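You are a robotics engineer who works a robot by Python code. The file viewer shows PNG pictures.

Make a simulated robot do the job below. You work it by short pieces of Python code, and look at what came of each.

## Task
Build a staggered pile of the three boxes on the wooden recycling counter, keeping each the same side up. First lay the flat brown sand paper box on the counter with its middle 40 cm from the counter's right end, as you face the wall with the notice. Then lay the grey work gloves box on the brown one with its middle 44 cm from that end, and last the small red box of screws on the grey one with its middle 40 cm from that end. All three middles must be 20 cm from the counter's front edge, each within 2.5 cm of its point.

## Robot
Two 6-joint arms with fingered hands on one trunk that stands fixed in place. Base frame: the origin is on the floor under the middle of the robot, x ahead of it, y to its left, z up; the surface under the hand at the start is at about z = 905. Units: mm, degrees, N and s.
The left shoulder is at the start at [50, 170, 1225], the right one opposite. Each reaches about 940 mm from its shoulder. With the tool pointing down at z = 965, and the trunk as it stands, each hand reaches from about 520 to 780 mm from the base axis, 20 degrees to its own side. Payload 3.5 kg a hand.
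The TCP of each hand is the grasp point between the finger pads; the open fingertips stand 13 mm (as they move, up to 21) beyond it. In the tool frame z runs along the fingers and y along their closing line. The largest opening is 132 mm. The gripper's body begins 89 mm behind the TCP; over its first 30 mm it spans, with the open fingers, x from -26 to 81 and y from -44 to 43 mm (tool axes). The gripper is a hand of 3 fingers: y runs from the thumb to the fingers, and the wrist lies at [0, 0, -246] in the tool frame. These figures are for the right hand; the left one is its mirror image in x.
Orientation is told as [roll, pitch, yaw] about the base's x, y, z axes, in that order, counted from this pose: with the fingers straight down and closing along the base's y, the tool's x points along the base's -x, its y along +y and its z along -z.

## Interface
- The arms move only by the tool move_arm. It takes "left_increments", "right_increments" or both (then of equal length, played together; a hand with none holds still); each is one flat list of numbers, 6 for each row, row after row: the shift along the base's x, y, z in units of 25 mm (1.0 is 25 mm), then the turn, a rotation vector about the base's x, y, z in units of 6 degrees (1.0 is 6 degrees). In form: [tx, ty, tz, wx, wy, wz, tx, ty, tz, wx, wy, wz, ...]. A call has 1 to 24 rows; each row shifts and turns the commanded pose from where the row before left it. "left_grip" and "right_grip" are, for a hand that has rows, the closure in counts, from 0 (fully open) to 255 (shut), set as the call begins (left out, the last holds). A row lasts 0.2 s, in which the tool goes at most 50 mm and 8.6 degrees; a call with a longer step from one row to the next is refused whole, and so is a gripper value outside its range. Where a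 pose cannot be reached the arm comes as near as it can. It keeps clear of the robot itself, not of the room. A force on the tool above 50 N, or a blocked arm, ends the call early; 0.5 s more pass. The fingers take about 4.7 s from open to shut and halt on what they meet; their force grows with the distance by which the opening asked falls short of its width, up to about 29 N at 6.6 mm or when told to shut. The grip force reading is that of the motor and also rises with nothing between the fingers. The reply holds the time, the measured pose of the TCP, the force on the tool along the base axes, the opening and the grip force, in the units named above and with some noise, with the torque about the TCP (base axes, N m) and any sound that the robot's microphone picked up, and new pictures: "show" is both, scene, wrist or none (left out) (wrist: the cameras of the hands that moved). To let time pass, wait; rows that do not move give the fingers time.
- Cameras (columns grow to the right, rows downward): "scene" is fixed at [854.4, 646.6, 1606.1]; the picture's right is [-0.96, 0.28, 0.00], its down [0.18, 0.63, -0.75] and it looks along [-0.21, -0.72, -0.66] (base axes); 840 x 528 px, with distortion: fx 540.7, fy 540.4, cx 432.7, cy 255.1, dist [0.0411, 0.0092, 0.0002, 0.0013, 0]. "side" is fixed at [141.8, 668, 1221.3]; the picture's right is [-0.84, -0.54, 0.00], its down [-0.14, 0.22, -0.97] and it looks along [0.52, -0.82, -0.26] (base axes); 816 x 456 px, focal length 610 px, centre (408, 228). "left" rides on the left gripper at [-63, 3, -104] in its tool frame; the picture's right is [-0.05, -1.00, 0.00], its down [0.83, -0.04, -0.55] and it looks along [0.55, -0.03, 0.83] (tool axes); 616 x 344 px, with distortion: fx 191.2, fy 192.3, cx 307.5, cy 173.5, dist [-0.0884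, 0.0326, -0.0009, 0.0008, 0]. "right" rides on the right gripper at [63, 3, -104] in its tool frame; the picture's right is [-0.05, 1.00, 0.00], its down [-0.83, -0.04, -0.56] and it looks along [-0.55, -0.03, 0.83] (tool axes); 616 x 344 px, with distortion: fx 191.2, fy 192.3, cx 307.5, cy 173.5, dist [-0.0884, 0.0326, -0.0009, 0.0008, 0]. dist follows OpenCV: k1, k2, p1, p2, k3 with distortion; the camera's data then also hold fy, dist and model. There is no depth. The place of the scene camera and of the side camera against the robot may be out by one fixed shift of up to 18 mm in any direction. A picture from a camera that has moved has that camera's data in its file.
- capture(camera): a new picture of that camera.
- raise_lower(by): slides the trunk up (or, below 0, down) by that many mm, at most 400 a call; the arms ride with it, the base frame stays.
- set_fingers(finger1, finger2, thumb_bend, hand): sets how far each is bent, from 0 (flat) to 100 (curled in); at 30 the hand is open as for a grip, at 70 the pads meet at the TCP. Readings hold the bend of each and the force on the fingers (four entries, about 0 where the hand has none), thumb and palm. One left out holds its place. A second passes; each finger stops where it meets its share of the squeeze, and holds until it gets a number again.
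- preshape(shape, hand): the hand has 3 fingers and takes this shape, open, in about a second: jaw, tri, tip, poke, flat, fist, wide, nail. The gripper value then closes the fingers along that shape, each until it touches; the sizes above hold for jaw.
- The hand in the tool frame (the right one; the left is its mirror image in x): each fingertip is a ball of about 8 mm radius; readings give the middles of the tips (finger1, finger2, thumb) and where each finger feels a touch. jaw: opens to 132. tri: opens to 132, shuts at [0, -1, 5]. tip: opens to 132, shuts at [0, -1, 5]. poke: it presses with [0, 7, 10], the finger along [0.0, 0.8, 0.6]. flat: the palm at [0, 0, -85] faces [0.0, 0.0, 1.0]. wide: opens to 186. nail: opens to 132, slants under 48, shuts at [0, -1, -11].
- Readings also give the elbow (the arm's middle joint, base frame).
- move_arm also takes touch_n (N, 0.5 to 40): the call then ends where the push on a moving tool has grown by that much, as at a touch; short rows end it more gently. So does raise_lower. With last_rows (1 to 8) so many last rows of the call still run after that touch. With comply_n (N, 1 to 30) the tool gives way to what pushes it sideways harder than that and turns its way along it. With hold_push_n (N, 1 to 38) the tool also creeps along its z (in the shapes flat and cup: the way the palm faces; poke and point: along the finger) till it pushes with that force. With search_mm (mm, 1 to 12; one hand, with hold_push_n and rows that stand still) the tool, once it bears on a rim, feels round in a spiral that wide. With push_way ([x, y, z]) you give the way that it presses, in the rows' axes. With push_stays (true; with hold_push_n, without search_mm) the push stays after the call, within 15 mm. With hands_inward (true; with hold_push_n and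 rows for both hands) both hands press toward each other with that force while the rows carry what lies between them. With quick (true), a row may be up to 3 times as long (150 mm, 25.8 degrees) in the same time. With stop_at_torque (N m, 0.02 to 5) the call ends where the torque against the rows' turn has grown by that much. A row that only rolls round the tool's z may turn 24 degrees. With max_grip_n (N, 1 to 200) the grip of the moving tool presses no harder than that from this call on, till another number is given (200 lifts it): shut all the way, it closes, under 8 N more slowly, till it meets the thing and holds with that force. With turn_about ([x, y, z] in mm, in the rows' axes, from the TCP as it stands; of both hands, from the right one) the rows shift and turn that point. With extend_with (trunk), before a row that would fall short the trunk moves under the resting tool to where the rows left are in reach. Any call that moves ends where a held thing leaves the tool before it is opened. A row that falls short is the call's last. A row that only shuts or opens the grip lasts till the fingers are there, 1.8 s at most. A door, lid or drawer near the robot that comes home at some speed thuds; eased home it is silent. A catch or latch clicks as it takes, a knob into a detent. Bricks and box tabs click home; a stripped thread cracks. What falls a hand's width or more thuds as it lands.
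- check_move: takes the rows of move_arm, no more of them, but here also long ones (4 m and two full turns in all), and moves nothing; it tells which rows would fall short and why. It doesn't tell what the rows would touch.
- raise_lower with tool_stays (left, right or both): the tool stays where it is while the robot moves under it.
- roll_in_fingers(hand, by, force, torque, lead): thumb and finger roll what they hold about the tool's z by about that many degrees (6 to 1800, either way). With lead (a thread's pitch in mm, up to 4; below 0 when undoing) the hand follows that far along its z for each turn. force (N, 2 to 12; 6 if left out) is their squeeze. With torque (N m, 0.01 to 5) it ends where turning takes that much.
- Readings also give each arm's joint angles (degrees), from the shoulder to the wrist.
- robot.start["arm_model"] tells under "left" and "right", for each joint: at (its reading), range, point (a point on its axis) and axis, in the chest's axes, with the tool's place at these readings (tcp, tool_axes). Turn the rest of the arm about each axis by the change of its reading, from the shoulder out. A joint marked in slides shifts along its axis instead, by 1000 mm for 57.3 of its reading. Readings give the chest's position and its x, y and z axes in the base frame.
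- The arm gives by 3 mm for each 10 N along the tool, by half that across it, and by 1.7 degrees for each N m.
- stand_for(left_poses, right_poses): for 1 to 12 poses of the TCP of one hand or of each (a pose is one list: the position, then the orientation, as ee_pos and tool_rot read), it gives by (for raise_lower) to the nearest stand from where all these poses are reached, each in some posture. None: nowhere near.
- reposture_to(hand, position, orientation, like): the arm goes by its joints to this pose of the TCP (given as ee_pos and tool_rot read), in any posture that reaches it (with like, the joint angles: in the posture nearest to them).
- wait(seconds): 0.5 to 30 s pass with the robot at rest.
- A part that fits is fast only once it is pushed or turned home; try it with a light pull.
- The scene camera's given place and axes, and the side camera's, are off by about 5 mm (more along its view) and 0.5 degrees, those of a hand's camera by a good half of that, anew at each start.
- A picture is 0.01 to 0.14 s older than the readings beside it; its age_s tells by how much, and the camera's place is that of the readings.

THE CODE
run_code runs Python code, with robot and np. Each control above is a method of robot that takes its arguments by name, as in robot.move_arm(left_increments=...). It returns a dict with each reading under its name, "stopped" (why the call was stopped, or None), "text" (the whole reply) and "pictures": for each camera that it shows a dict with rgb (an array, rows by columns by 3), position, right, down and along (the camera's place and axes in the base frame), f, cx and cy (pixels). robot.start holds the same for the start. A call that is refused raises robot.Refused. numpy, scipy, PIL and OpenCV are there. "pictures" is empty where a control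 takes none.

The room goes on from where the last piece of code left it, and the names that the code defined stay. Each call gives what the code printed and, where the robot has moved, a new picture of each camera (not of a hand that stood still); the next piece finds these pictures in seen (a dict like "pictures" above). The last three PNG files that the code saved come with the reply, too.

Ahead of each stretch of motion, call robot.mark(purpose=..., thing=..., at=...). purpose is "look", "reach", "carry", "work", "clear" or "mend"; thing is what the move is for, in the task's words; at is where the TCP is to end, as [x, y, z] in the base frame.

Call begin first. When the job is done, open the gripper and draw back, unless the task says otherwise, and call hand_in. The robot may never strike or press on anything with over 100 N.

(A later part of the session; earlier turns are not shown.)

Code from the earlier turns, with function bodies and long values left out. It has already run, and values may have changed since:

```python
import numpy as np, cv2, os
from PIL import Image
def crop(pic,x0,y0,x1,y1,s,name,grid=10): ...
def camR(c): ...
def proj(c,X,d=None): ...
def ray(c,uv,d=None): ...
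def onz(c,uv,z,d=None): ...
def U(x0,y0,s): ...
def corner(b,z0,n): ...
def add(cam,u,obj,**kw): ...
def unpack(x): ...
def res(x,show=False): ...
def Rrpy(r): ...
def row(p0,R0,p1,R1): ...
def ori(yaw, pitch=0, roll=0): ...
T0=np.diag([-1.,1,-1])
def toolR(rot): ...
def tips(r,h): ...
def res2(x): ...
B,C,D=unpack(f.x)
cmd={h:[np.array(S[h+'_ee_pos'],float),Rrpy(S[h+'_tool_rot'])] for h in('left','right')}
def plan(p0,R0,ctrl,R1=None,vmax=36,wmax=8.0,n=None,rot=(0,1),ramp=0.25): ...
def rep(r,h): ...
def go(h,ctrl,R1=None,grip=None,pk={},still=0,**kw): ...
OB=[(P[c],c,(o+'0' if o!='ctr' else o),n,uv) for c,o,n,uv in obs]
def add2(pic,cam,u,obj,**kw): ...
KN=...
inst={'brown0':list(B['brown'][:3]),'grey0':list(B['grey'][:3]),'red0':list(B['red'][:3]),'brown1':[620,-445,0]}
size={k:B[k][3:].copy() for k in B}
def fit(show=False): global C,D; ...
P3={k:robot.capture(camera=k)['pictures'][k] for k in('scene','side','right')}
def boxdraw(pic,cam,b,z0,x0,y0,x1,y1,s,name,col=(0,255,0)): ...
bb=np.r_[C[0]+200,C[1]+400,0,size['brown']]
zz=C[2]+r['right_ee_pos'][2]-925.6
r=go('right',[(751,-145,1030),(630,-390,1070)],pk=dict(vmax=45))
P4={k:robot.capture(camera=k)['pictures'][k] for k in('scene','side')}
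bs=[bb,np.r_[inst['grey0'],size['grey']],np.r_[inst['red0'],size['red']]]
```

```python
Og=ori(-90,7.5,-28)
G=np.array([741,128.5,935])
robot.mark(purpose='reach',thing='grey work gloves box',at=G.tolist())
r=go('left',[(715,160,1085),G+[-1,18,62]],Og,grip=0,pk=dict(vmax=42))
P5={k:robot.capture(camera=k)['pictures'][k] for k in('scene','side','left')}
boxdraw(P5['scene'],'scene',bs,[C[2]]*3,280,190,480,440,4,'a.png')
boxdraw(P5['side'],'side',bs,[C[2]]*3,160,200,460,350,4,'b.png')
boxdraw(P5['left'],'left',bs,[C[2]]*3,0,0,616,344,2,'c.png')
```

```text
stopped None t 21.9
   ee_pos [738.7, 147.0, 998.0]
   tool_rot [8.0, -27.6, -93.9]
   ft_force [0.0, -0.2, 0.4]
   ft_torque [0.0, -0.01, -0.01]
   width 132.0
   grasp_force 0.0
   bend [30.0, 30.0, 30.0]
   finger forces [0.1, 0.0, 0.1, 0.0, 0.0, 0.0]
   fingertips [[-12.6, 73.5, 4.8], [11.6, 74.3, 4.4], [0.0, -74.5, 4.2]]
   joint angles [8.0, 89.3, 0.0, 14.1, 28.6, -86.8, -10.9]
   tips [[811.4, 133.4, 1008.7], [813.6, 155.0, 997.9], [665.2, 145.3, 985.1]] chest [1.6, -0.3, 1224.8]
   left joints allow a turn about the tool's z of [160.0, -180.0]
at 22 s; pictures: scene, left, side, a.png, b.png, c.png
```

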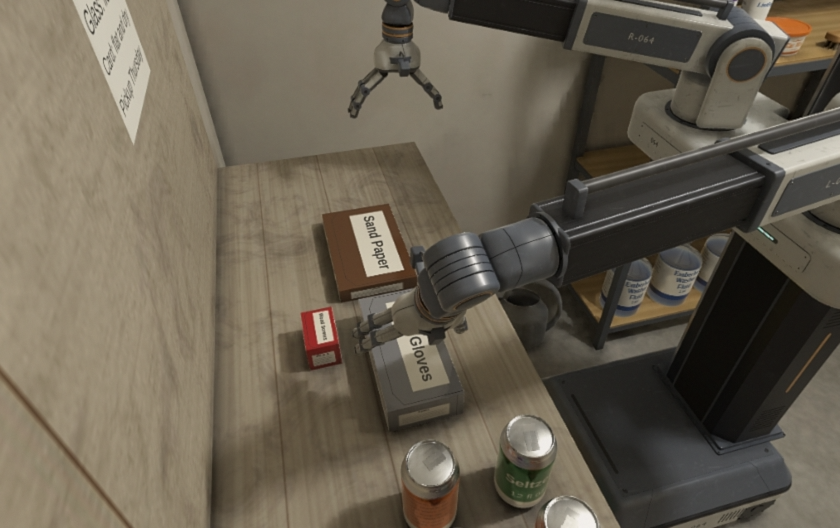

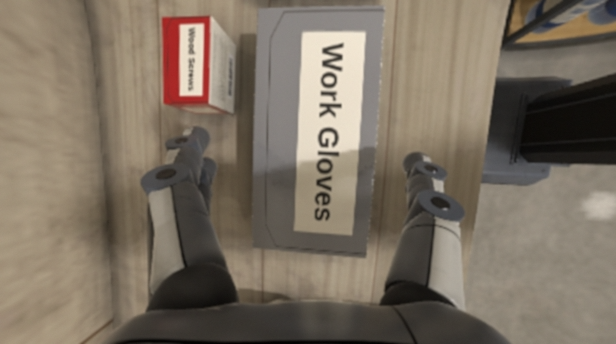

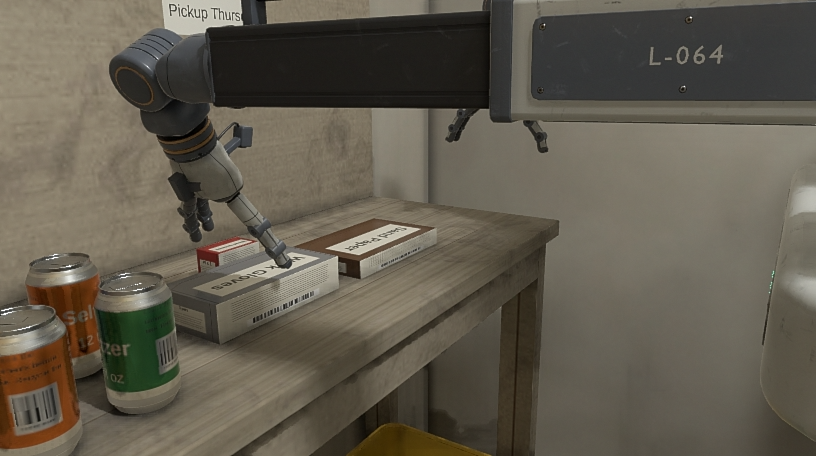

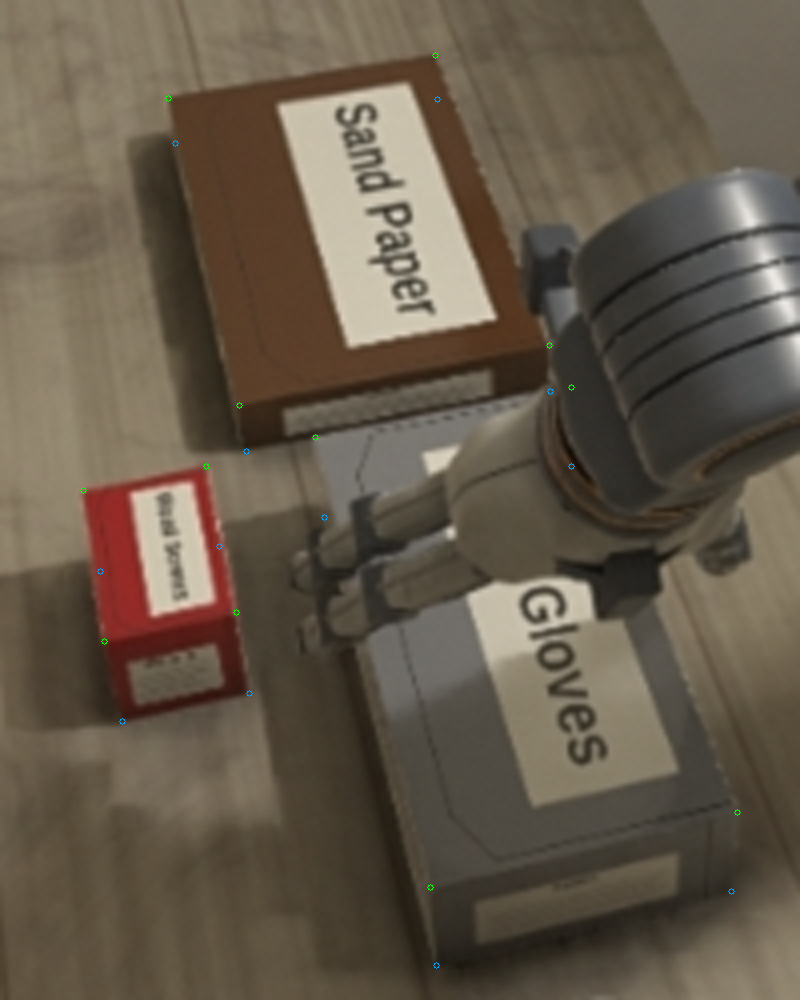

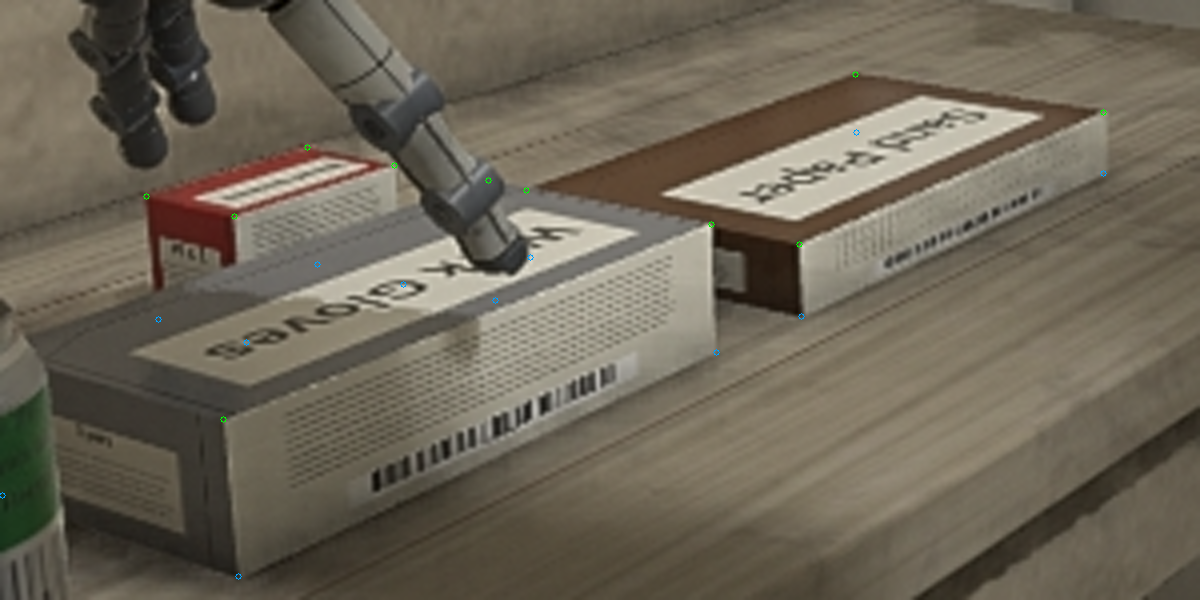

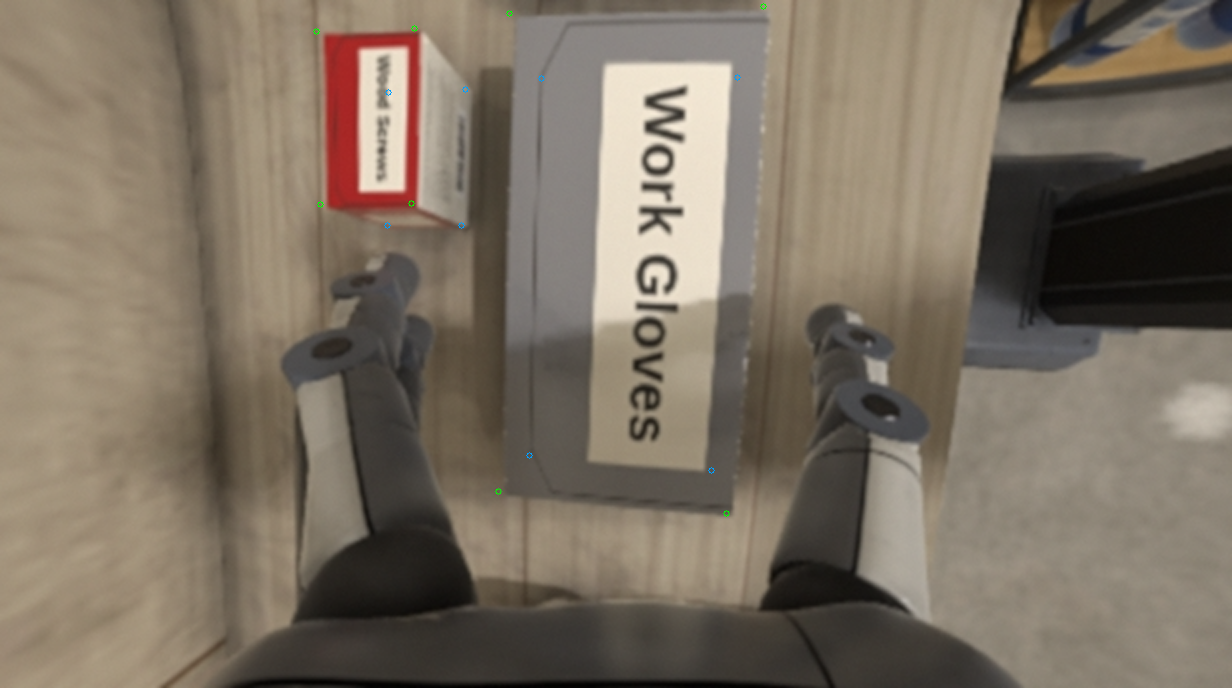

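```python
u=U(0,0,2)
add2(P5['left'],'left',u,'grey0',BRT=(517,17),FRT=(769,11),BLT=(504,494),FLT=(733,515))
add2(P5['left'],'left',u,'red0',BRT=(324,35),FRT=(420,32),BLT=(328,208),FLT=(418,207),FLD=(468,227),FRD=(470,92))
inst['brown2']=[752,-145,0]
add2(P4['scene'],'scene',U(280,190,5),'brown2',BRT=(211,123),FRT=(546,68),FLT=(686,431),BLT=(300,508),BLD=(307,565))
add2(P4['side'],'side',U(160,200,4),'brown2',BRT=(857,74),FRT=(1106,112),FLT=(801,244),FLD=(803,317),FRD=(1106,174))
t_=tips(r,'left'); u=U(160,200,4)
KN+=[(P5['side'],'side',t_[0],u(192,103)),(P5['side'],'side',t_[1],u(143,144)),(P5['side'],'side',t_[2],u(502,250))]
OB.append((seen['right'] if 'right' in seen else None,'right','ctr','FR',(263.5,196.5))) if 'right' in seen else None
fit('grey0')
```

```text
scene grey0 BRT [-0. -0.]
scene grey0 FRT [ 0.2 -0.2]
scene grey0 FLT [-0.1  0.9]
scene grey0 BLT [ 0.2 -0.3]
scene grey0 BLD [-0.1 -0. ]
scene grey0 FLD [-0.1  0.1]
side grey0 FLT [-0.  -0.1]
side grey0 FLD [-0.2 -0. ]
side grey0 FRT [0.2 0.2]
side grey0 FRD [-0.2 -0.1]
side grey0 BRT [-0.5 -0.2]
left grey0 FLT [0.9 0.6]
left grey0 FRT [0.5 1.1]
left grey0 BRT [-0.5  0.1]
left grey0 FRT [ 0.1 -0.1]
left grey0 BLT [ 0.7 -0.1]
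left grey0 FLT [-0.3 -0.4]
{'brown': array([138.3 , 228.  ,  28.73]), 'grey': array([109.06, 218.52,  48.77]), 'red': array([48.92, 78.69, 48.7 ])} 
counter [ 552.1  -545.58  906.15] [0.84 1.13 0.66] 
 {'brown0': array([ 643.53, -387.45,   -0.01]), 'grey0': array([740.78, 125.69,  -0.28]), 'red0': array([864.72,  59.6 ,  -0.03]), 'brown1': array([ 628.12, -436.6 ,    0.14]), 'brown2': array([ 751.46, -145.56,   -0.08])} 
 {'scene': array([-5.29,  7.16,  6.72,  0.1 , -0.5 ,  0.4 ]), 'side': array([-4.78,  4.08,  8.66, -0.15,  0.19, -0.34]), 'right': array([-2.52,  1.61,  6.8 , -0.34, -0.11, -0.17]), 'left': array([-3.14,  1.4 , -4.11,  0.2 , -0.28, -0.32])}
at 22 s; pictures: none, as the robot has not moved
```

```python
r=go('left',[G],pk=dict(vmax=17))
P6={k:robot.capture(camera=k)['pictures'][k] for k in('side','left')}
bs=[np.r_[inst['brown2'],size['brown']],np.r_[inst['grey0'],size['grey']],np.r_[inst['red0'],size['red']]]
boxdraw(P6['side'],'side',bs,[C[2]]*3,160,200,460,350,4,'b.png')
```

```text
stopped None t 23.5
   ee_pos [740.5, 129.9, 937.4]
   tool_rot [8.5, -27.8, -94.1]
   ft_force [0.1, -0.5, 1.1]
   ft_torque [-0.05, -0.02, -0.02]
   width 132.0
   grasp_force 0.0
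   bend [30.0, 30.0, 30.0]
   finger forces [0.0, 0.0, 0.1, 0.0, 0.1, 0.0]
   fingertips [[-12.6, 73.5, 4.8], [11.6, 74.3, 4.4], [0.0, -74.5, 4.2]]
   joint angles [6.5, 83.9, 0.0, 14.2, 29.1, -81.2, -12.3]
   tips [[813.1, 116.4, 948.7], [815.4, 137.9, 937.9], [667.1, 128.1, 924.0]] chest [1.7, -0.3, 1224.8]
   left joints allow a turn about the tool's z of [160.0, -180.0]
at 23 s; pictures: scene, left, side, b.png
```

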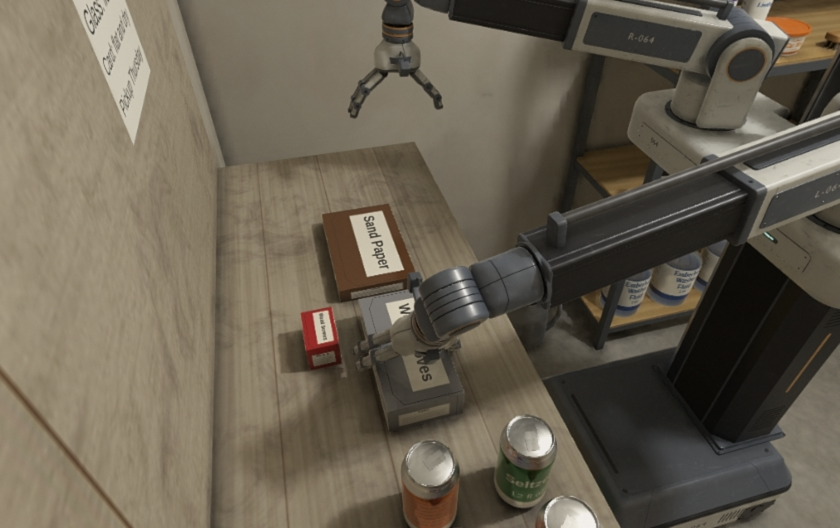

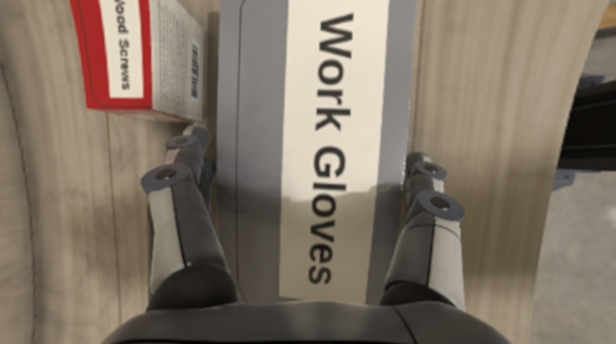

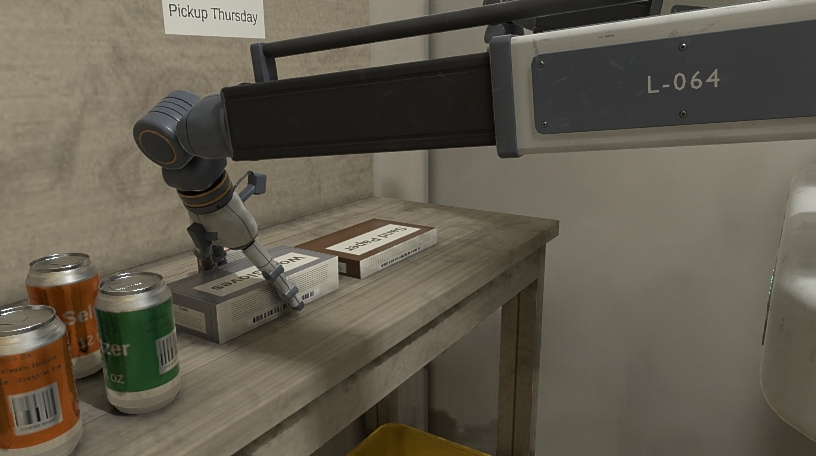

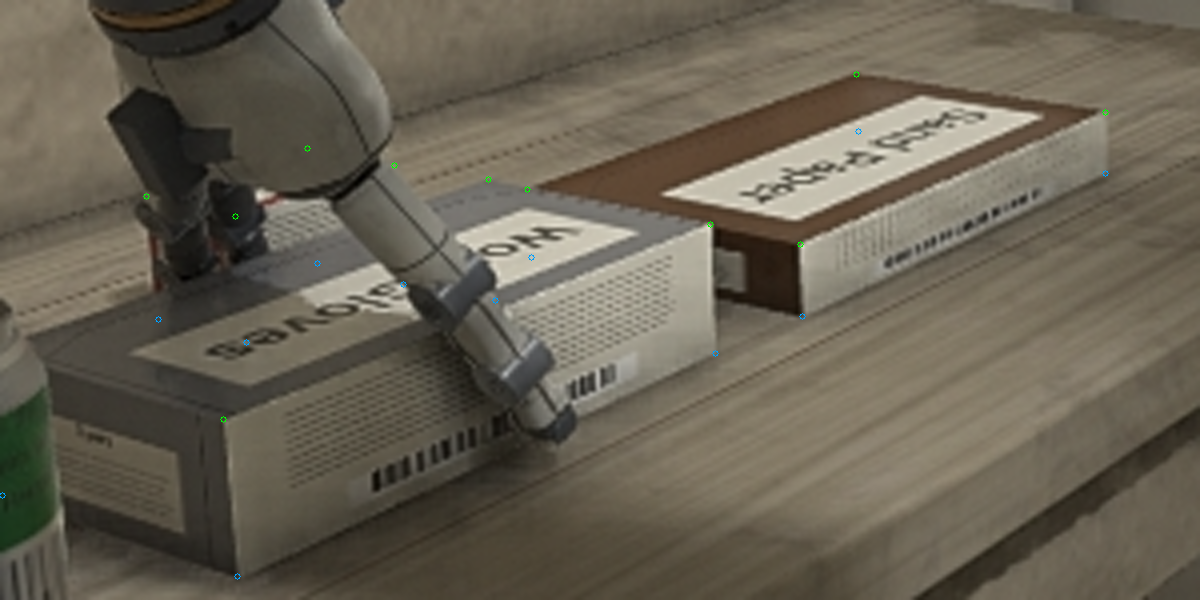

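```python
r=robot.move_arm(left_increments=[0]*6,left_grip=255,max_grip_n=18); rep(r,'left'); rg=r
```

```text
stopped None t 25.4
   ee_pos [740.9, 130.0, 937.7]
   tool_rot [8.4, -27.8, -94.0]
   ft_force [1.1, 0.1, 0.0]
   ft_torque [0.02, 0.07, 0.04]
   width 105.2
   grasp_force 17.6
   bend [39.0, 39.0, 38.0]
   finger forces [8.9, 8.5, 0.0, 0.0, 16.7, 0.1]
   fingertips [[-11.7, 60.1, 5.7], [12.8, 58.8, 6.8], [-0.1, -61.7, 4.6]]
   joint angles [6.5, 84.0, 0.0, 14.3, 29.1, -81.3, -12.3]
   tips [[800.4, 116.9, 945.9], [800.8, 138.0, 933.4], [680.2, 127.8, 925.7]] chest [1.7, -0.4, 1224.8]
   left_mean force [0.18, -0.03, 0.02]
   left_touch [[-11.6, 54.1, 4.9], [10.2, 52.7, 5.0], [0.3, -55.9, 7.1]]
   right_mean force [-0.05, -0.11, 0.09]
   left joints allow a turn about the tool's z of [160.0, -180.0]
at 25 s; pictures: scene, left, side
```

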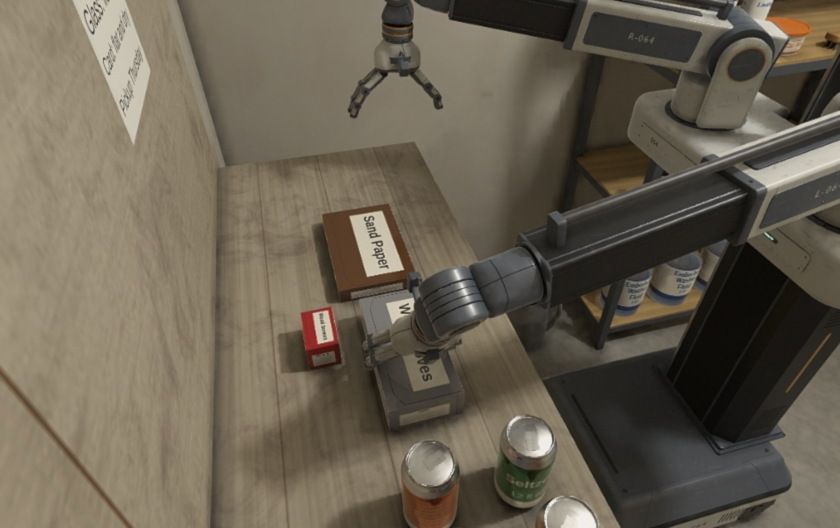

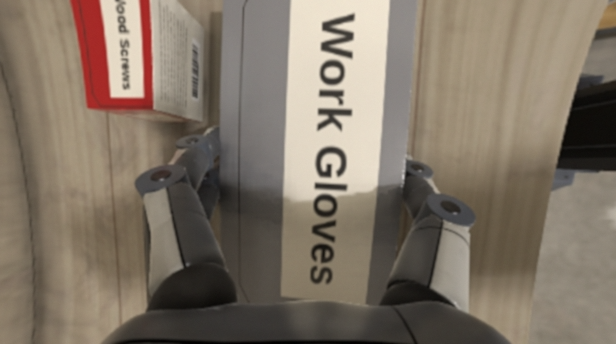

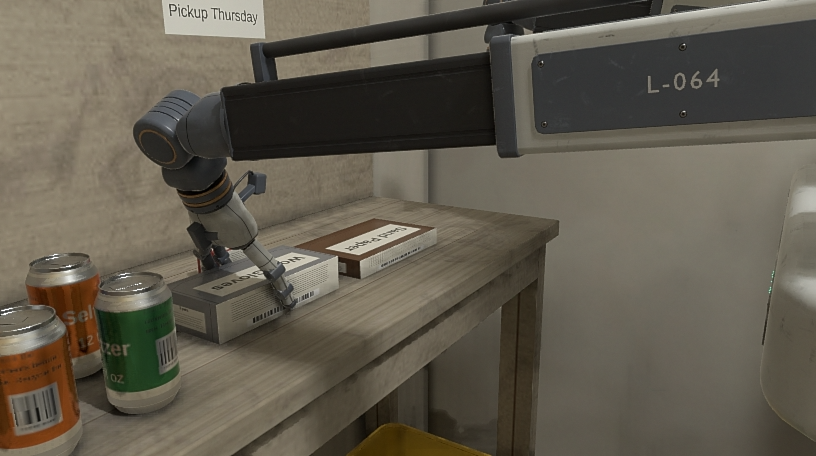

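```python
GP=G+[11.8,-231.3,28.7]
robot.mark(purpose='carry',thing='grey work gloves box',at=GP.round(1).tolist())
r=go('left',[G+[0,0,64],G+[4,-85,64],GP+[0,0,35],GP+[0,0,10]],pk=dict(vmax=32,ramp=0.35))
P7={k:robot.capture(camera=k)['pictures'][k] for k in('scene','side')}
gt=np.r_[C[0]+200,C[1]+440,0,size['grey']]; zz=C[2]+r['left_ee_pos'][2]-rg['left_ee_pos'][2]
boxdraw(P7['scene'],'scene',[bs[0],gt],[C[2],zz],300,170,450,320,7,'a.png')
boxdraw(P7['side'],'side',[bs[0],gt],[C[2],zz],260,170,460,290,6,'b.png')
```

```text
stopped None t 28.4
   ee_pos [751.4, -102.2, 975.6]
   tool_rot [8.5, -27.6, -94.1]
   ft_force [0.7, -0.9, -1.8]
   ft_torque [0.01, 0.01, 0.03]
   width 104.4
   grasp_force 17.9
   bend [39.0, 39.0, 38.0]
   finger forces [8.8, 8.2, 0.0, 0.0, 16.9, 0.1]
   fingertips [[-11.7, 60.1, 5.7], [12.8, 58.8, 6.8], [-0.1, -61.7, 4.6]]
   joint angles [-13.1, 87.3, 0.0, 15.5, 26.6, -75.0, 6.9]
   tips [[810.9, -115.4, 983.9], [811.3, -94.2, 971.4], [690.8, -104.3, 963.5]] chest [1.8, -0.7, 1224.7]
   left_touch [[-11.8, 53.5, 5.2], [11.1, 53.3, 5.6], [-0.1, -55.5, 6.1]]
   left joints allow a turn about the tool's z of [180.0, -160.0]
at 28 s; pictures: scene, left, side, a.png, b.png
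```

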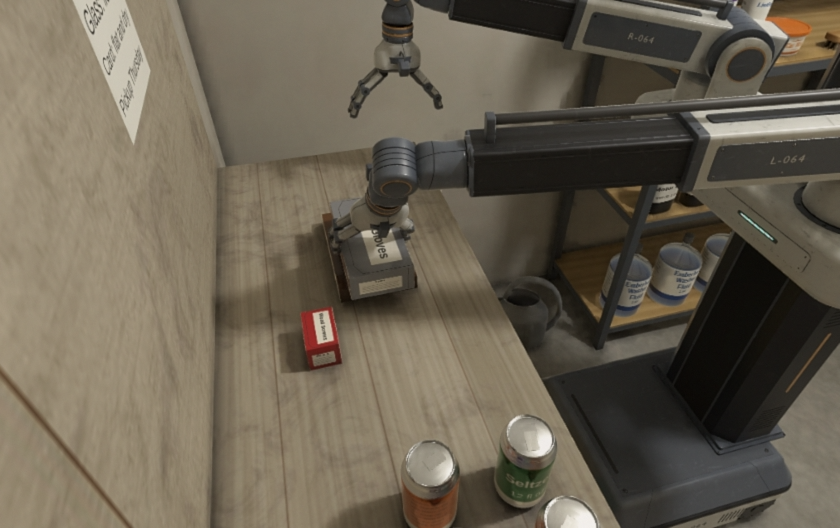

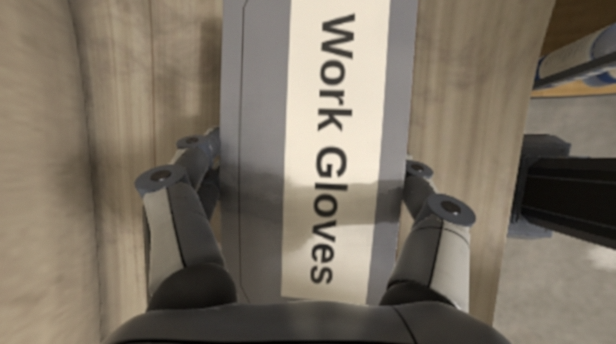

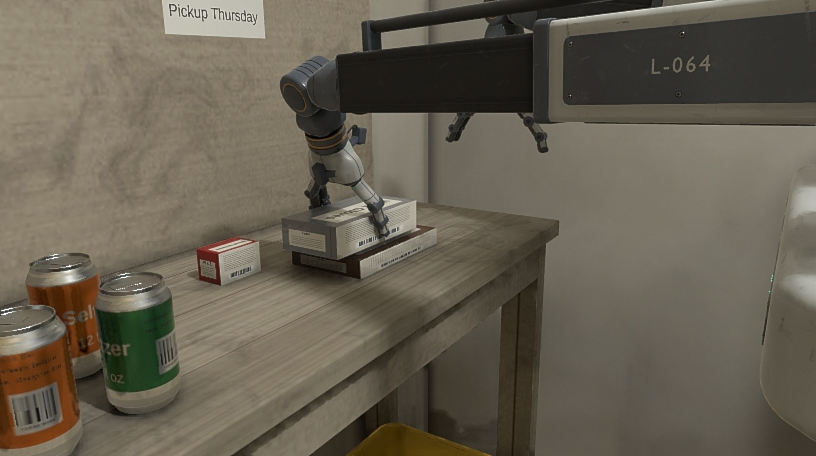

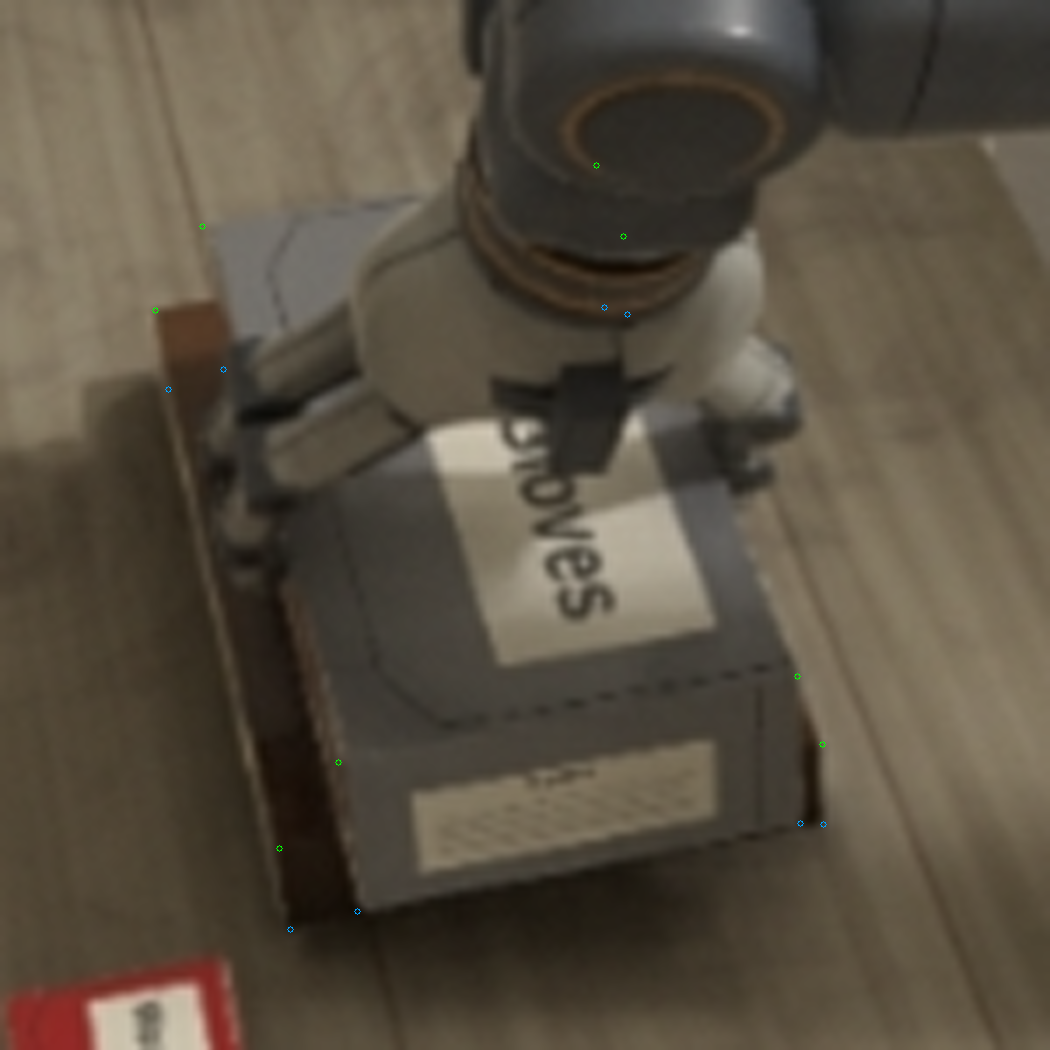

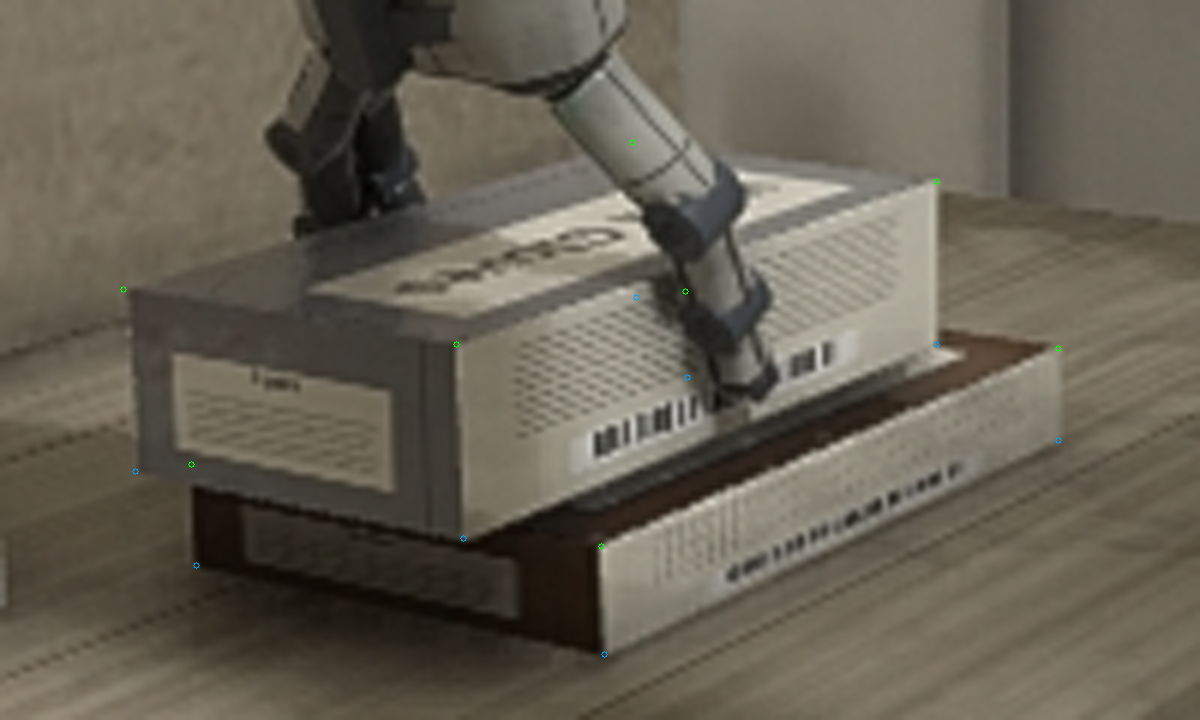

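```python
r=go('left',[GP+[0.5,1,-1.5]],pk=dict(n=4),touch_n=3.5)
```

```text
stopped stopped in row 4 (left hand): the force on the tool changed by as much as was asked; the commanded pose now lies on the row's line, as far along as the tool got t 30.0
   ee_pos [752.6, -101.5, 967.5]
   tool_rot [8.4, -27.6, -94.0]
   ft_force [-0.4, 0.2, -0.7]
   ft_torque [0.01, 0.07, 0.03]
   width 104.3
   grasp_force 17.8
   bend [39.0, 40.0, 38.0]
   finger forces [8.7, 8.2, 0.0, 0.0, 17.0, 0.0]
   fingertips [[-11.7, 60.1, 5.7], [12.8, 58.8, 6.8], [-0.1, -61.7, 4.6]]
   joint angles [-13.0, 86.7, 0.0, 15.5, 26.7, -74.5, 6.5]
   tips [[812.1, -114.6, 975.7], [812.5, -93.5, 963.2], [691.9, -103.6, 955.5]] chest [1.7, -0.7, 1224.7]
   left_touch [[-11.9, 53.9, 4.6], [11.3, 52.2, 4.8], [0.3, -56.3, 4.2]]
   left joints allow a turn about the tool's z of [170.0, -160.0]
   stopped in row 4 (left hand) the force on the tool changed by as much as was asked; the commanded pose now lies on the row's line, as far along as the tool got
at 30 s; pictures: scene, left, side
```

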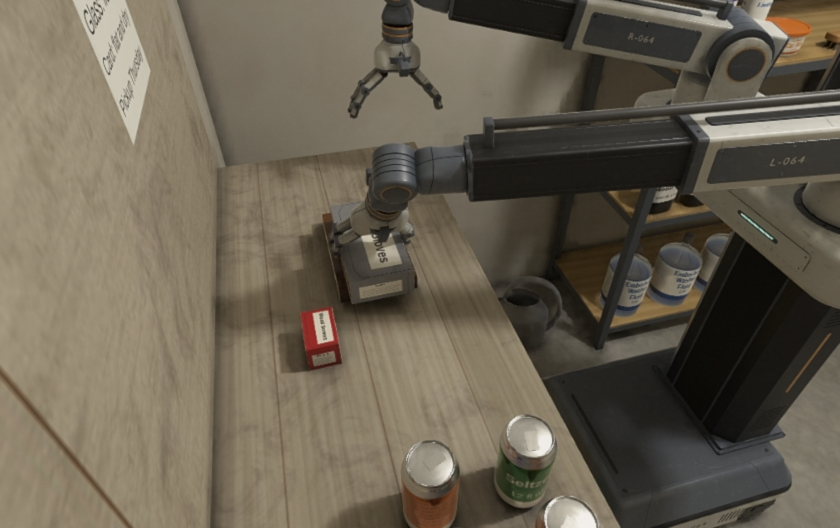

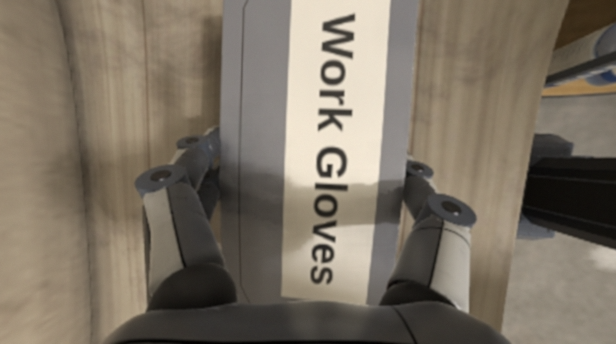

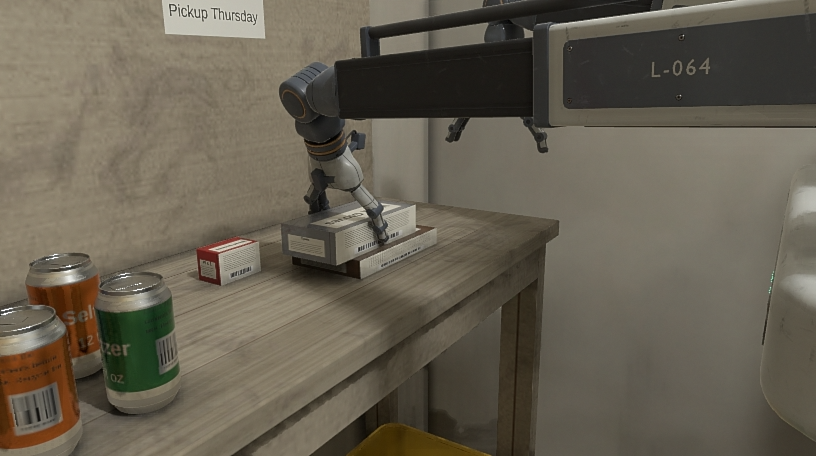

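```python
def handpts(w):
    # spheres (tool frame, left hand): x,y,z,r
    y=w/2+8; L=[]
    ch=np.array([(y,6),(y+(132-w)*0.15,-15),(0.5*y+33,-45),(32,-88)])
    for a,b in zip(ch[:-1],ch[1:]):
        for t in np.linspace(0,1,5):
            q=a+(b-a)*t
            L+=[(12,q[0],q[1],10),(-12,q[0],q[1],10),(0,-q[0],q[1],11)]
    for z in(-87,-110,-138):
        for x in(-28,0,28):
            for yy in(-44,0,44): L.append((x,yy,z,0))
    L+=[(-66,3,-108,20),(38,0,-110,16)]
    return np.array(L,float)
def clear(ps,Rs,w,boxes):
    H=handpts(w); out=[]
    for p,R in zip(ps,Rs):
        X=p+H[:,:3]@(R.as_matrix()@T0).T; o=[]
        for b,z0 in boxes:
            c=np.array([b[0],b[1],z0+b[5]/2]); d=np.maximum(np.abs(X-c)-b[3:6]/2,0)
            o.append((np.linalg.norm(d,axis=1)-H[:,3]).min())
        out.append(o)
    return np.array(out).round(0)
Or=ori(0,33); zt=(Or.as_matrix()@T0)[:,2]
Rg=np.array([864.7,59.6,931])-8*zt
up=cmd['left'][0]+[-1,26,66]; pre=Rg+[-18,3,58]
boxes=[(gt,C[2]+size['brown'][2]),(bs[2],C[2])]
rows,ps,Rs=plan(cmd['left'][0],cmd['left'][1],[up],vmax=24); c0=clear(ps,Rs,132,boxes); print(c0.T)
rows,ps,Rs=plan(up,cmd['left'][1],[(785,62,1085),pre],Or,vmax=40,wmax=8.4); c1=clear(ps,Rs,125,boxes); print(len(rows),c1.T)
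rows,ps,Rs=plan(pre,Or,[Rg],vmax=17); c2=clear(ps,Rs,108,boxes); print(Rg,c2.T)
assert c0.min()>4 and c1.min()>15
robot.mark(purpose='clear',thing='grey work gloves box',at=up.round(1).tolist())
r=robot.move_arm(left_increments=[0]*6,left_grip=0); rep(r,'left')
assert r['left_width']>126
r=go('left',[up],pk=dict(vmax=24))
assert not r['stopped']
robot.mark(purpose='reach',thing='small red box of screws',at=Rg.round(1).tolist())
r=go('left',[(785,62,1085),pre],Or,grip=46,pk=dict(vmax=40,wmax=8.4))
P8={k:robot.capture(camera=k)['pictures'][k] for k in('scene','side','left')}
zs=[C[2],C[2]+size['brown'][2],C[2]]
boxdraw(P8['scene'],'scene',[bs[0],gt,bs[2]],zs,280,180,460,380,5,'a.png')
boxdraw(P8['side'],'side',[bs[0],gt,bs[2]],zs,160,170,460,300,4,'b.png')
boxdraw(P8['left'],'left',[bs[2]],[C[2]],0,0,616,344,2,'c.png')
```

```text
[[  7.   7.   7.  19.  29.]
 [ 98.  99. 101. 105. 108.]]
15 [[ 28.  28.  30.  33.  37.  41.  45.  46.  46.  42.  34.  24.  17.  21.
   24.  26.]
 [108. 106. 100.  92.  84.  82.  83.  83.  80.  74.  67.  58.  48.  41.
   36.  35.]]
[860.34  59.6  937.71] [[26. 24. 19. 15. 12. 11.]
 [29. 24. 14. 11. 11. 12.]]
stopped None t 31.2
   ee_pos [749.7, -100.8, 967.5]
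   tool_rot [8.5, -27.9, -94.1]
   ft_force [0.5, -0.8, 0.0]
   ft_torque [0.0, 0.02, 0.01]
   width 131.7
   grasp_force 0.0
   bend [30.0, 30.0, 30.0]
   finger forces [0.0, 0.1, 0.0, 0.0, 0.1, 0.1]
   fingertips [[-12.1, 74.4, 5.0], [12.0, 74.5, 6.5], [-0.4, -75.4, 2.8]]
   joint angles [-13.0, 86.6, 0.0, 15.5, 26.7, -74.4, 6.5]
   tips [[823.3, -114.0, 978.5], [825.1, -93.4, 965.9], [675.2, -102.3, 955.4]] chest [1.7, -0.7, 1224.8]
   left_mean force [0.21, 0.38, 0.02]
   right_mean force [-0.15, -0.14, 0.05]
   left joints allow a turn about the tool's z of [170.0, -160.0]
stopped None t 32.4
   ee_pos [750.6, -75.2, 1035.0]
   tool_rot [8.5, -27.9, -94.1]
   ft_force [0.4, -0.4, 0.0]
   ft_torque [-0.01, 0.02, -0.02]
   width 131.7
   grasp_force 0.1
   bend [30.0, 29.0, 29.0]
   finger forces [0.0, 0.0, 0.0, 0.0, 0.0, 0.0]
   fingertips [[-12.1, 74.4, 5.0], [12.0, 74.5, 6.5], [-0.4, -75.4, 2.8]]
   joint angles [-10.9, 92.2, 0.0, 15.1, 26.5, -80.3, 7.1]
   tips [[824.2, -88.4, 1046.0], [826.0, -67.8, 1033.4], [676.1, -76.7, 1022.9]] chest [1.6, -0.7, 1224.7]
   left joints allow a turn about the tool's z of [180.0, -160.0]
stopped None t 36.0
   ee_pos [840.6, 62.6, 995.3]
   tool_rot [0.2, -33.0, 0.1]
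   ft_force [-0.9, 0.4, 0.0]
   ft_torque [0.01, 0.01, 0.02]
   width 106.8
   grasp_force 0.0
   bend [38.0, 37.0, 38.0]
   finger forces [0.0, 0.0, 0.0, 0.0, 0.0, 0.0]
   fingertips [[-12.6, 61.3, 6.1], [12.5, 61.5, 5.6], [0.7, -63.4, 3.8]]
   joint angles [-9.3, 88.1, 0.0, 14.0, -6.4, -55.5, 101.6]
   tips [[854.3, 123.9, 997.2], [832.9, 124.1, 984.0], [842.3, -0.8, 991.5]] chest [1.7, -0.6, 1224.7]
   left joints allow a turn about the tool's z of [270.0, -70.0]
at 36 s; pictures: scene, left, side, a.png, b.png, c.png
```

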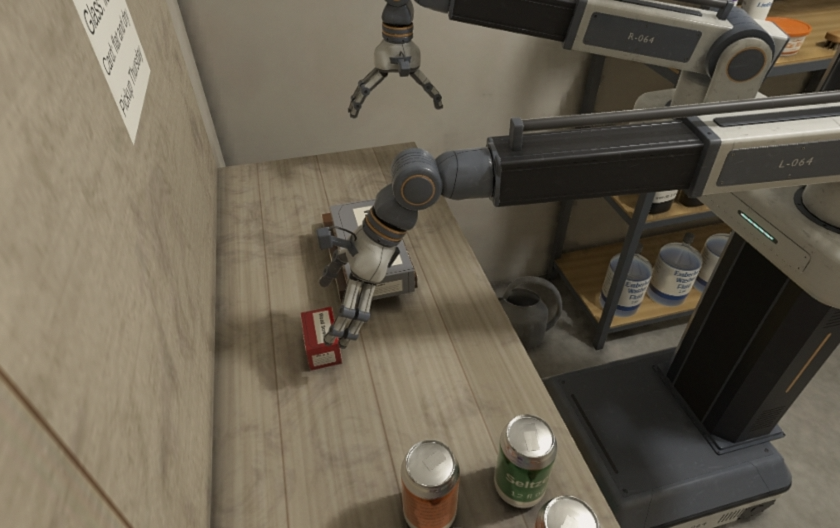

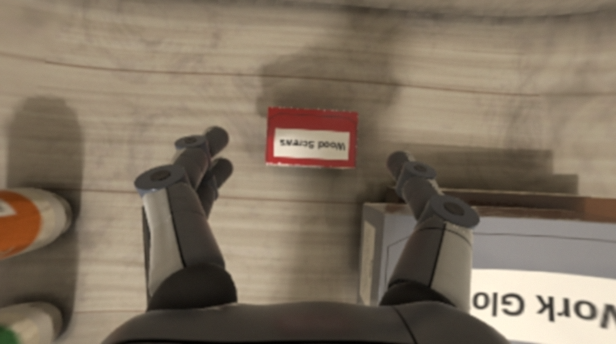

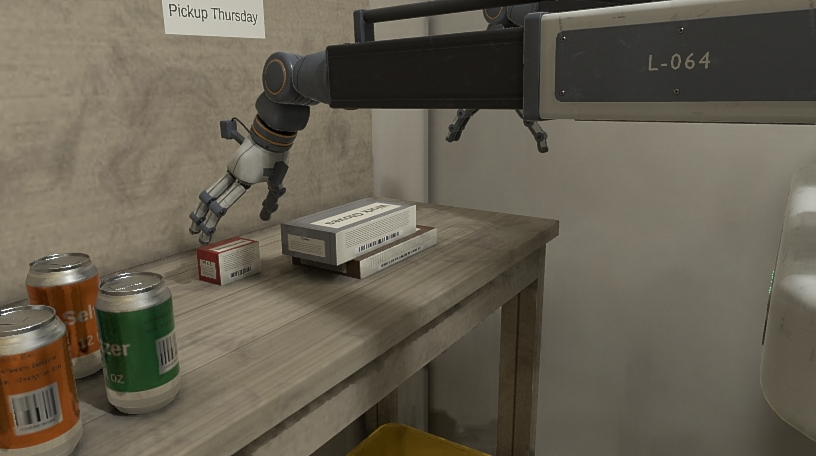

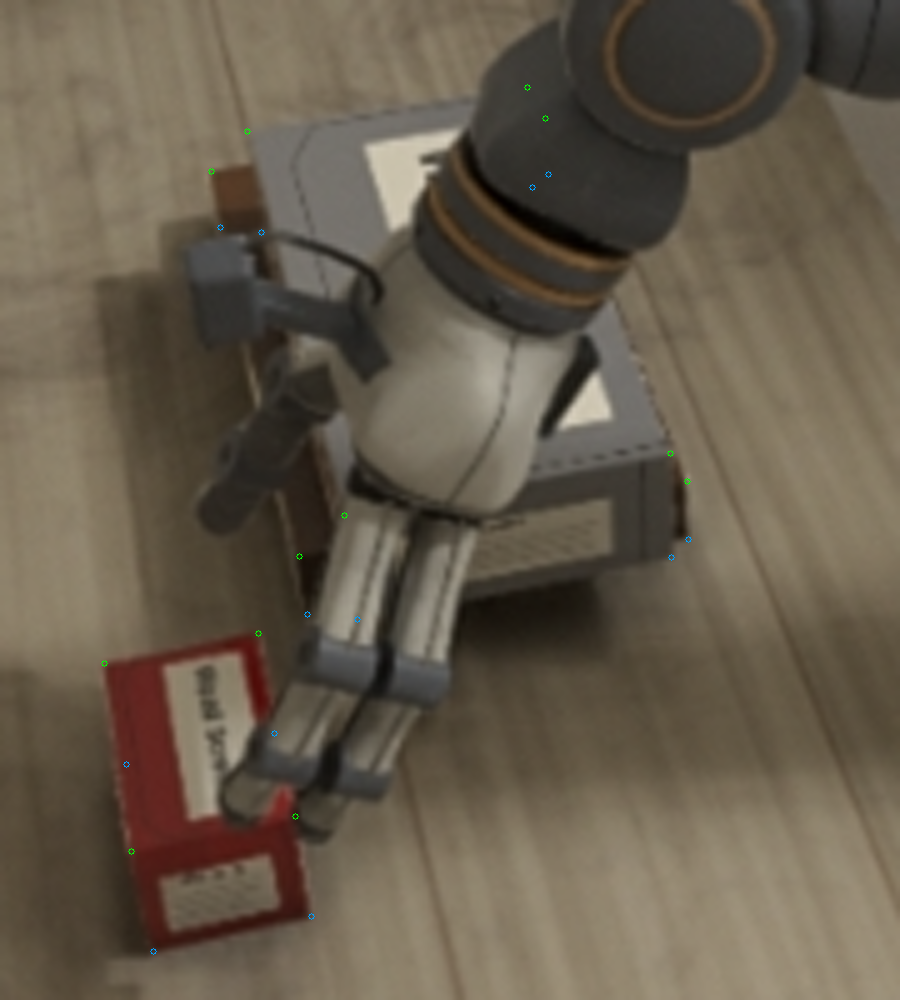

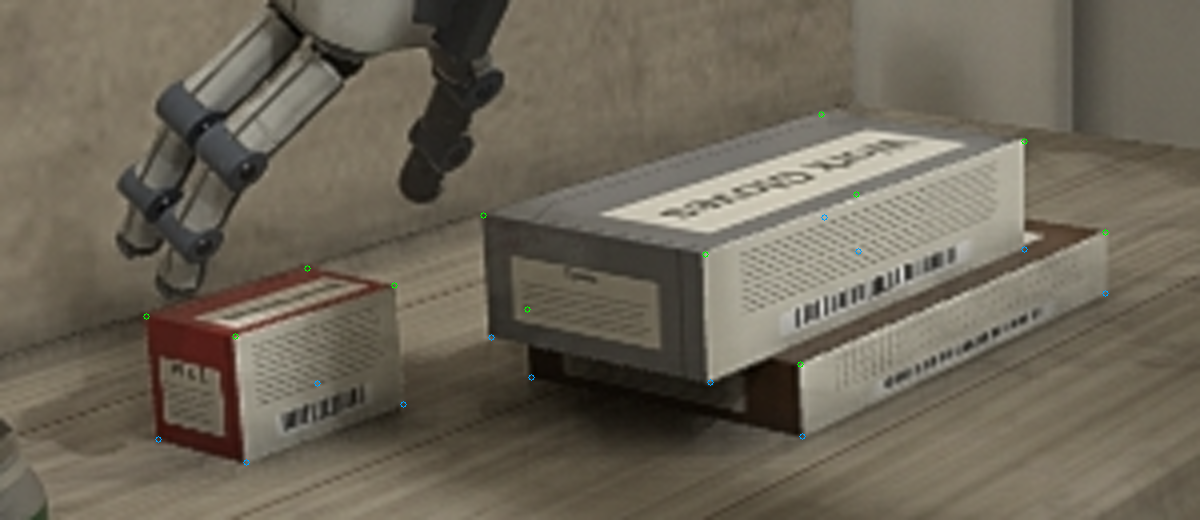

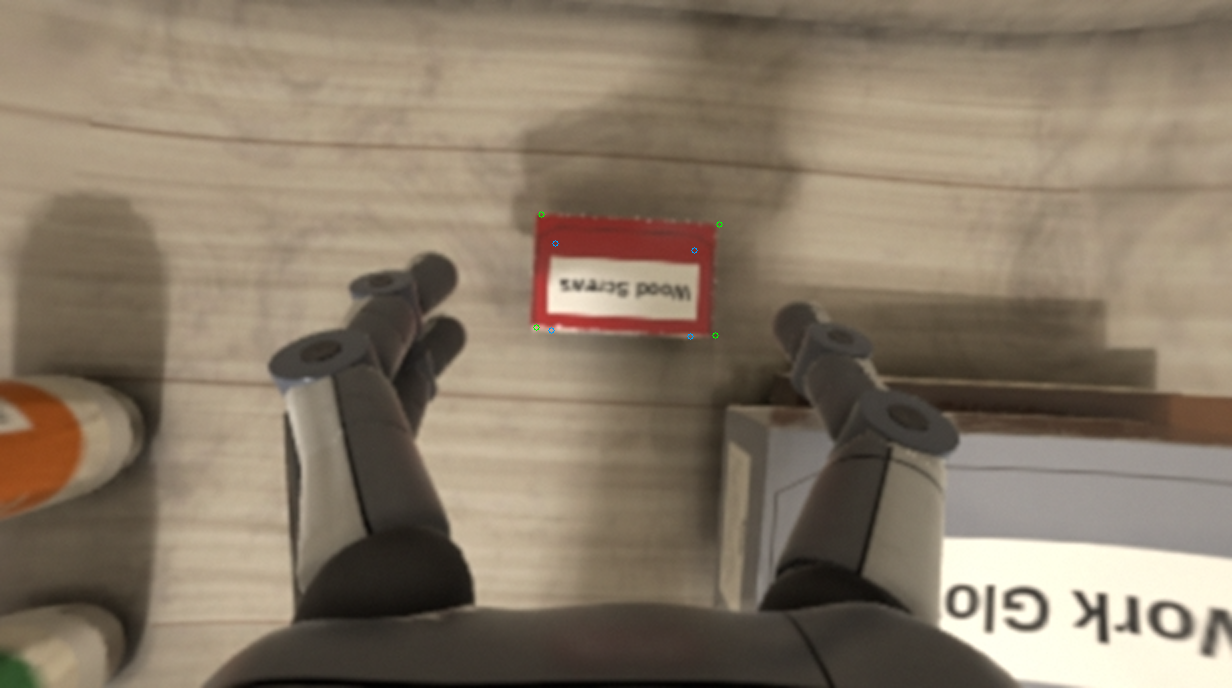

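```python
Rg2=Rg+[3,1.2,-1]
r=go('left',[Rg2],pk=dict(vmax=17))
```

```text
stopped None t 37.4
   ee_pos [861.4, 61.0, 935.9]
   tool_rot [0.1, -33.0, 0.0]
   ft_force [0.0, -0.1, -0.1]
   ft_torque [0.01, 0.0, 0.0]
   width 106.8
   grasp_force 0.1
   bend [38.0, 37.0, 38.0]
   finger forces [0.1, 0.0, 0.0, 0.0, 0.1, 0.1]
   fingertips [[-12.6, 61.3, 6.1], [12.5, 61.5, 5.6], [0.7, -63.4, 3.8]]
   joint angles [-9.2, 83.2, 0.0, 15.5, -6.7, -50.7, 102.0]
   tips [[875.2, 122.3, 937.7], [853.9, 122.5, 924.5], [862.9, -2.4, 932.2]] chest [1.7, -0.6, 1224.8]
   left joints allow a turn about the tool's z of [270.0, -70.0]
at 37 s; pictures: scene, left, side
```

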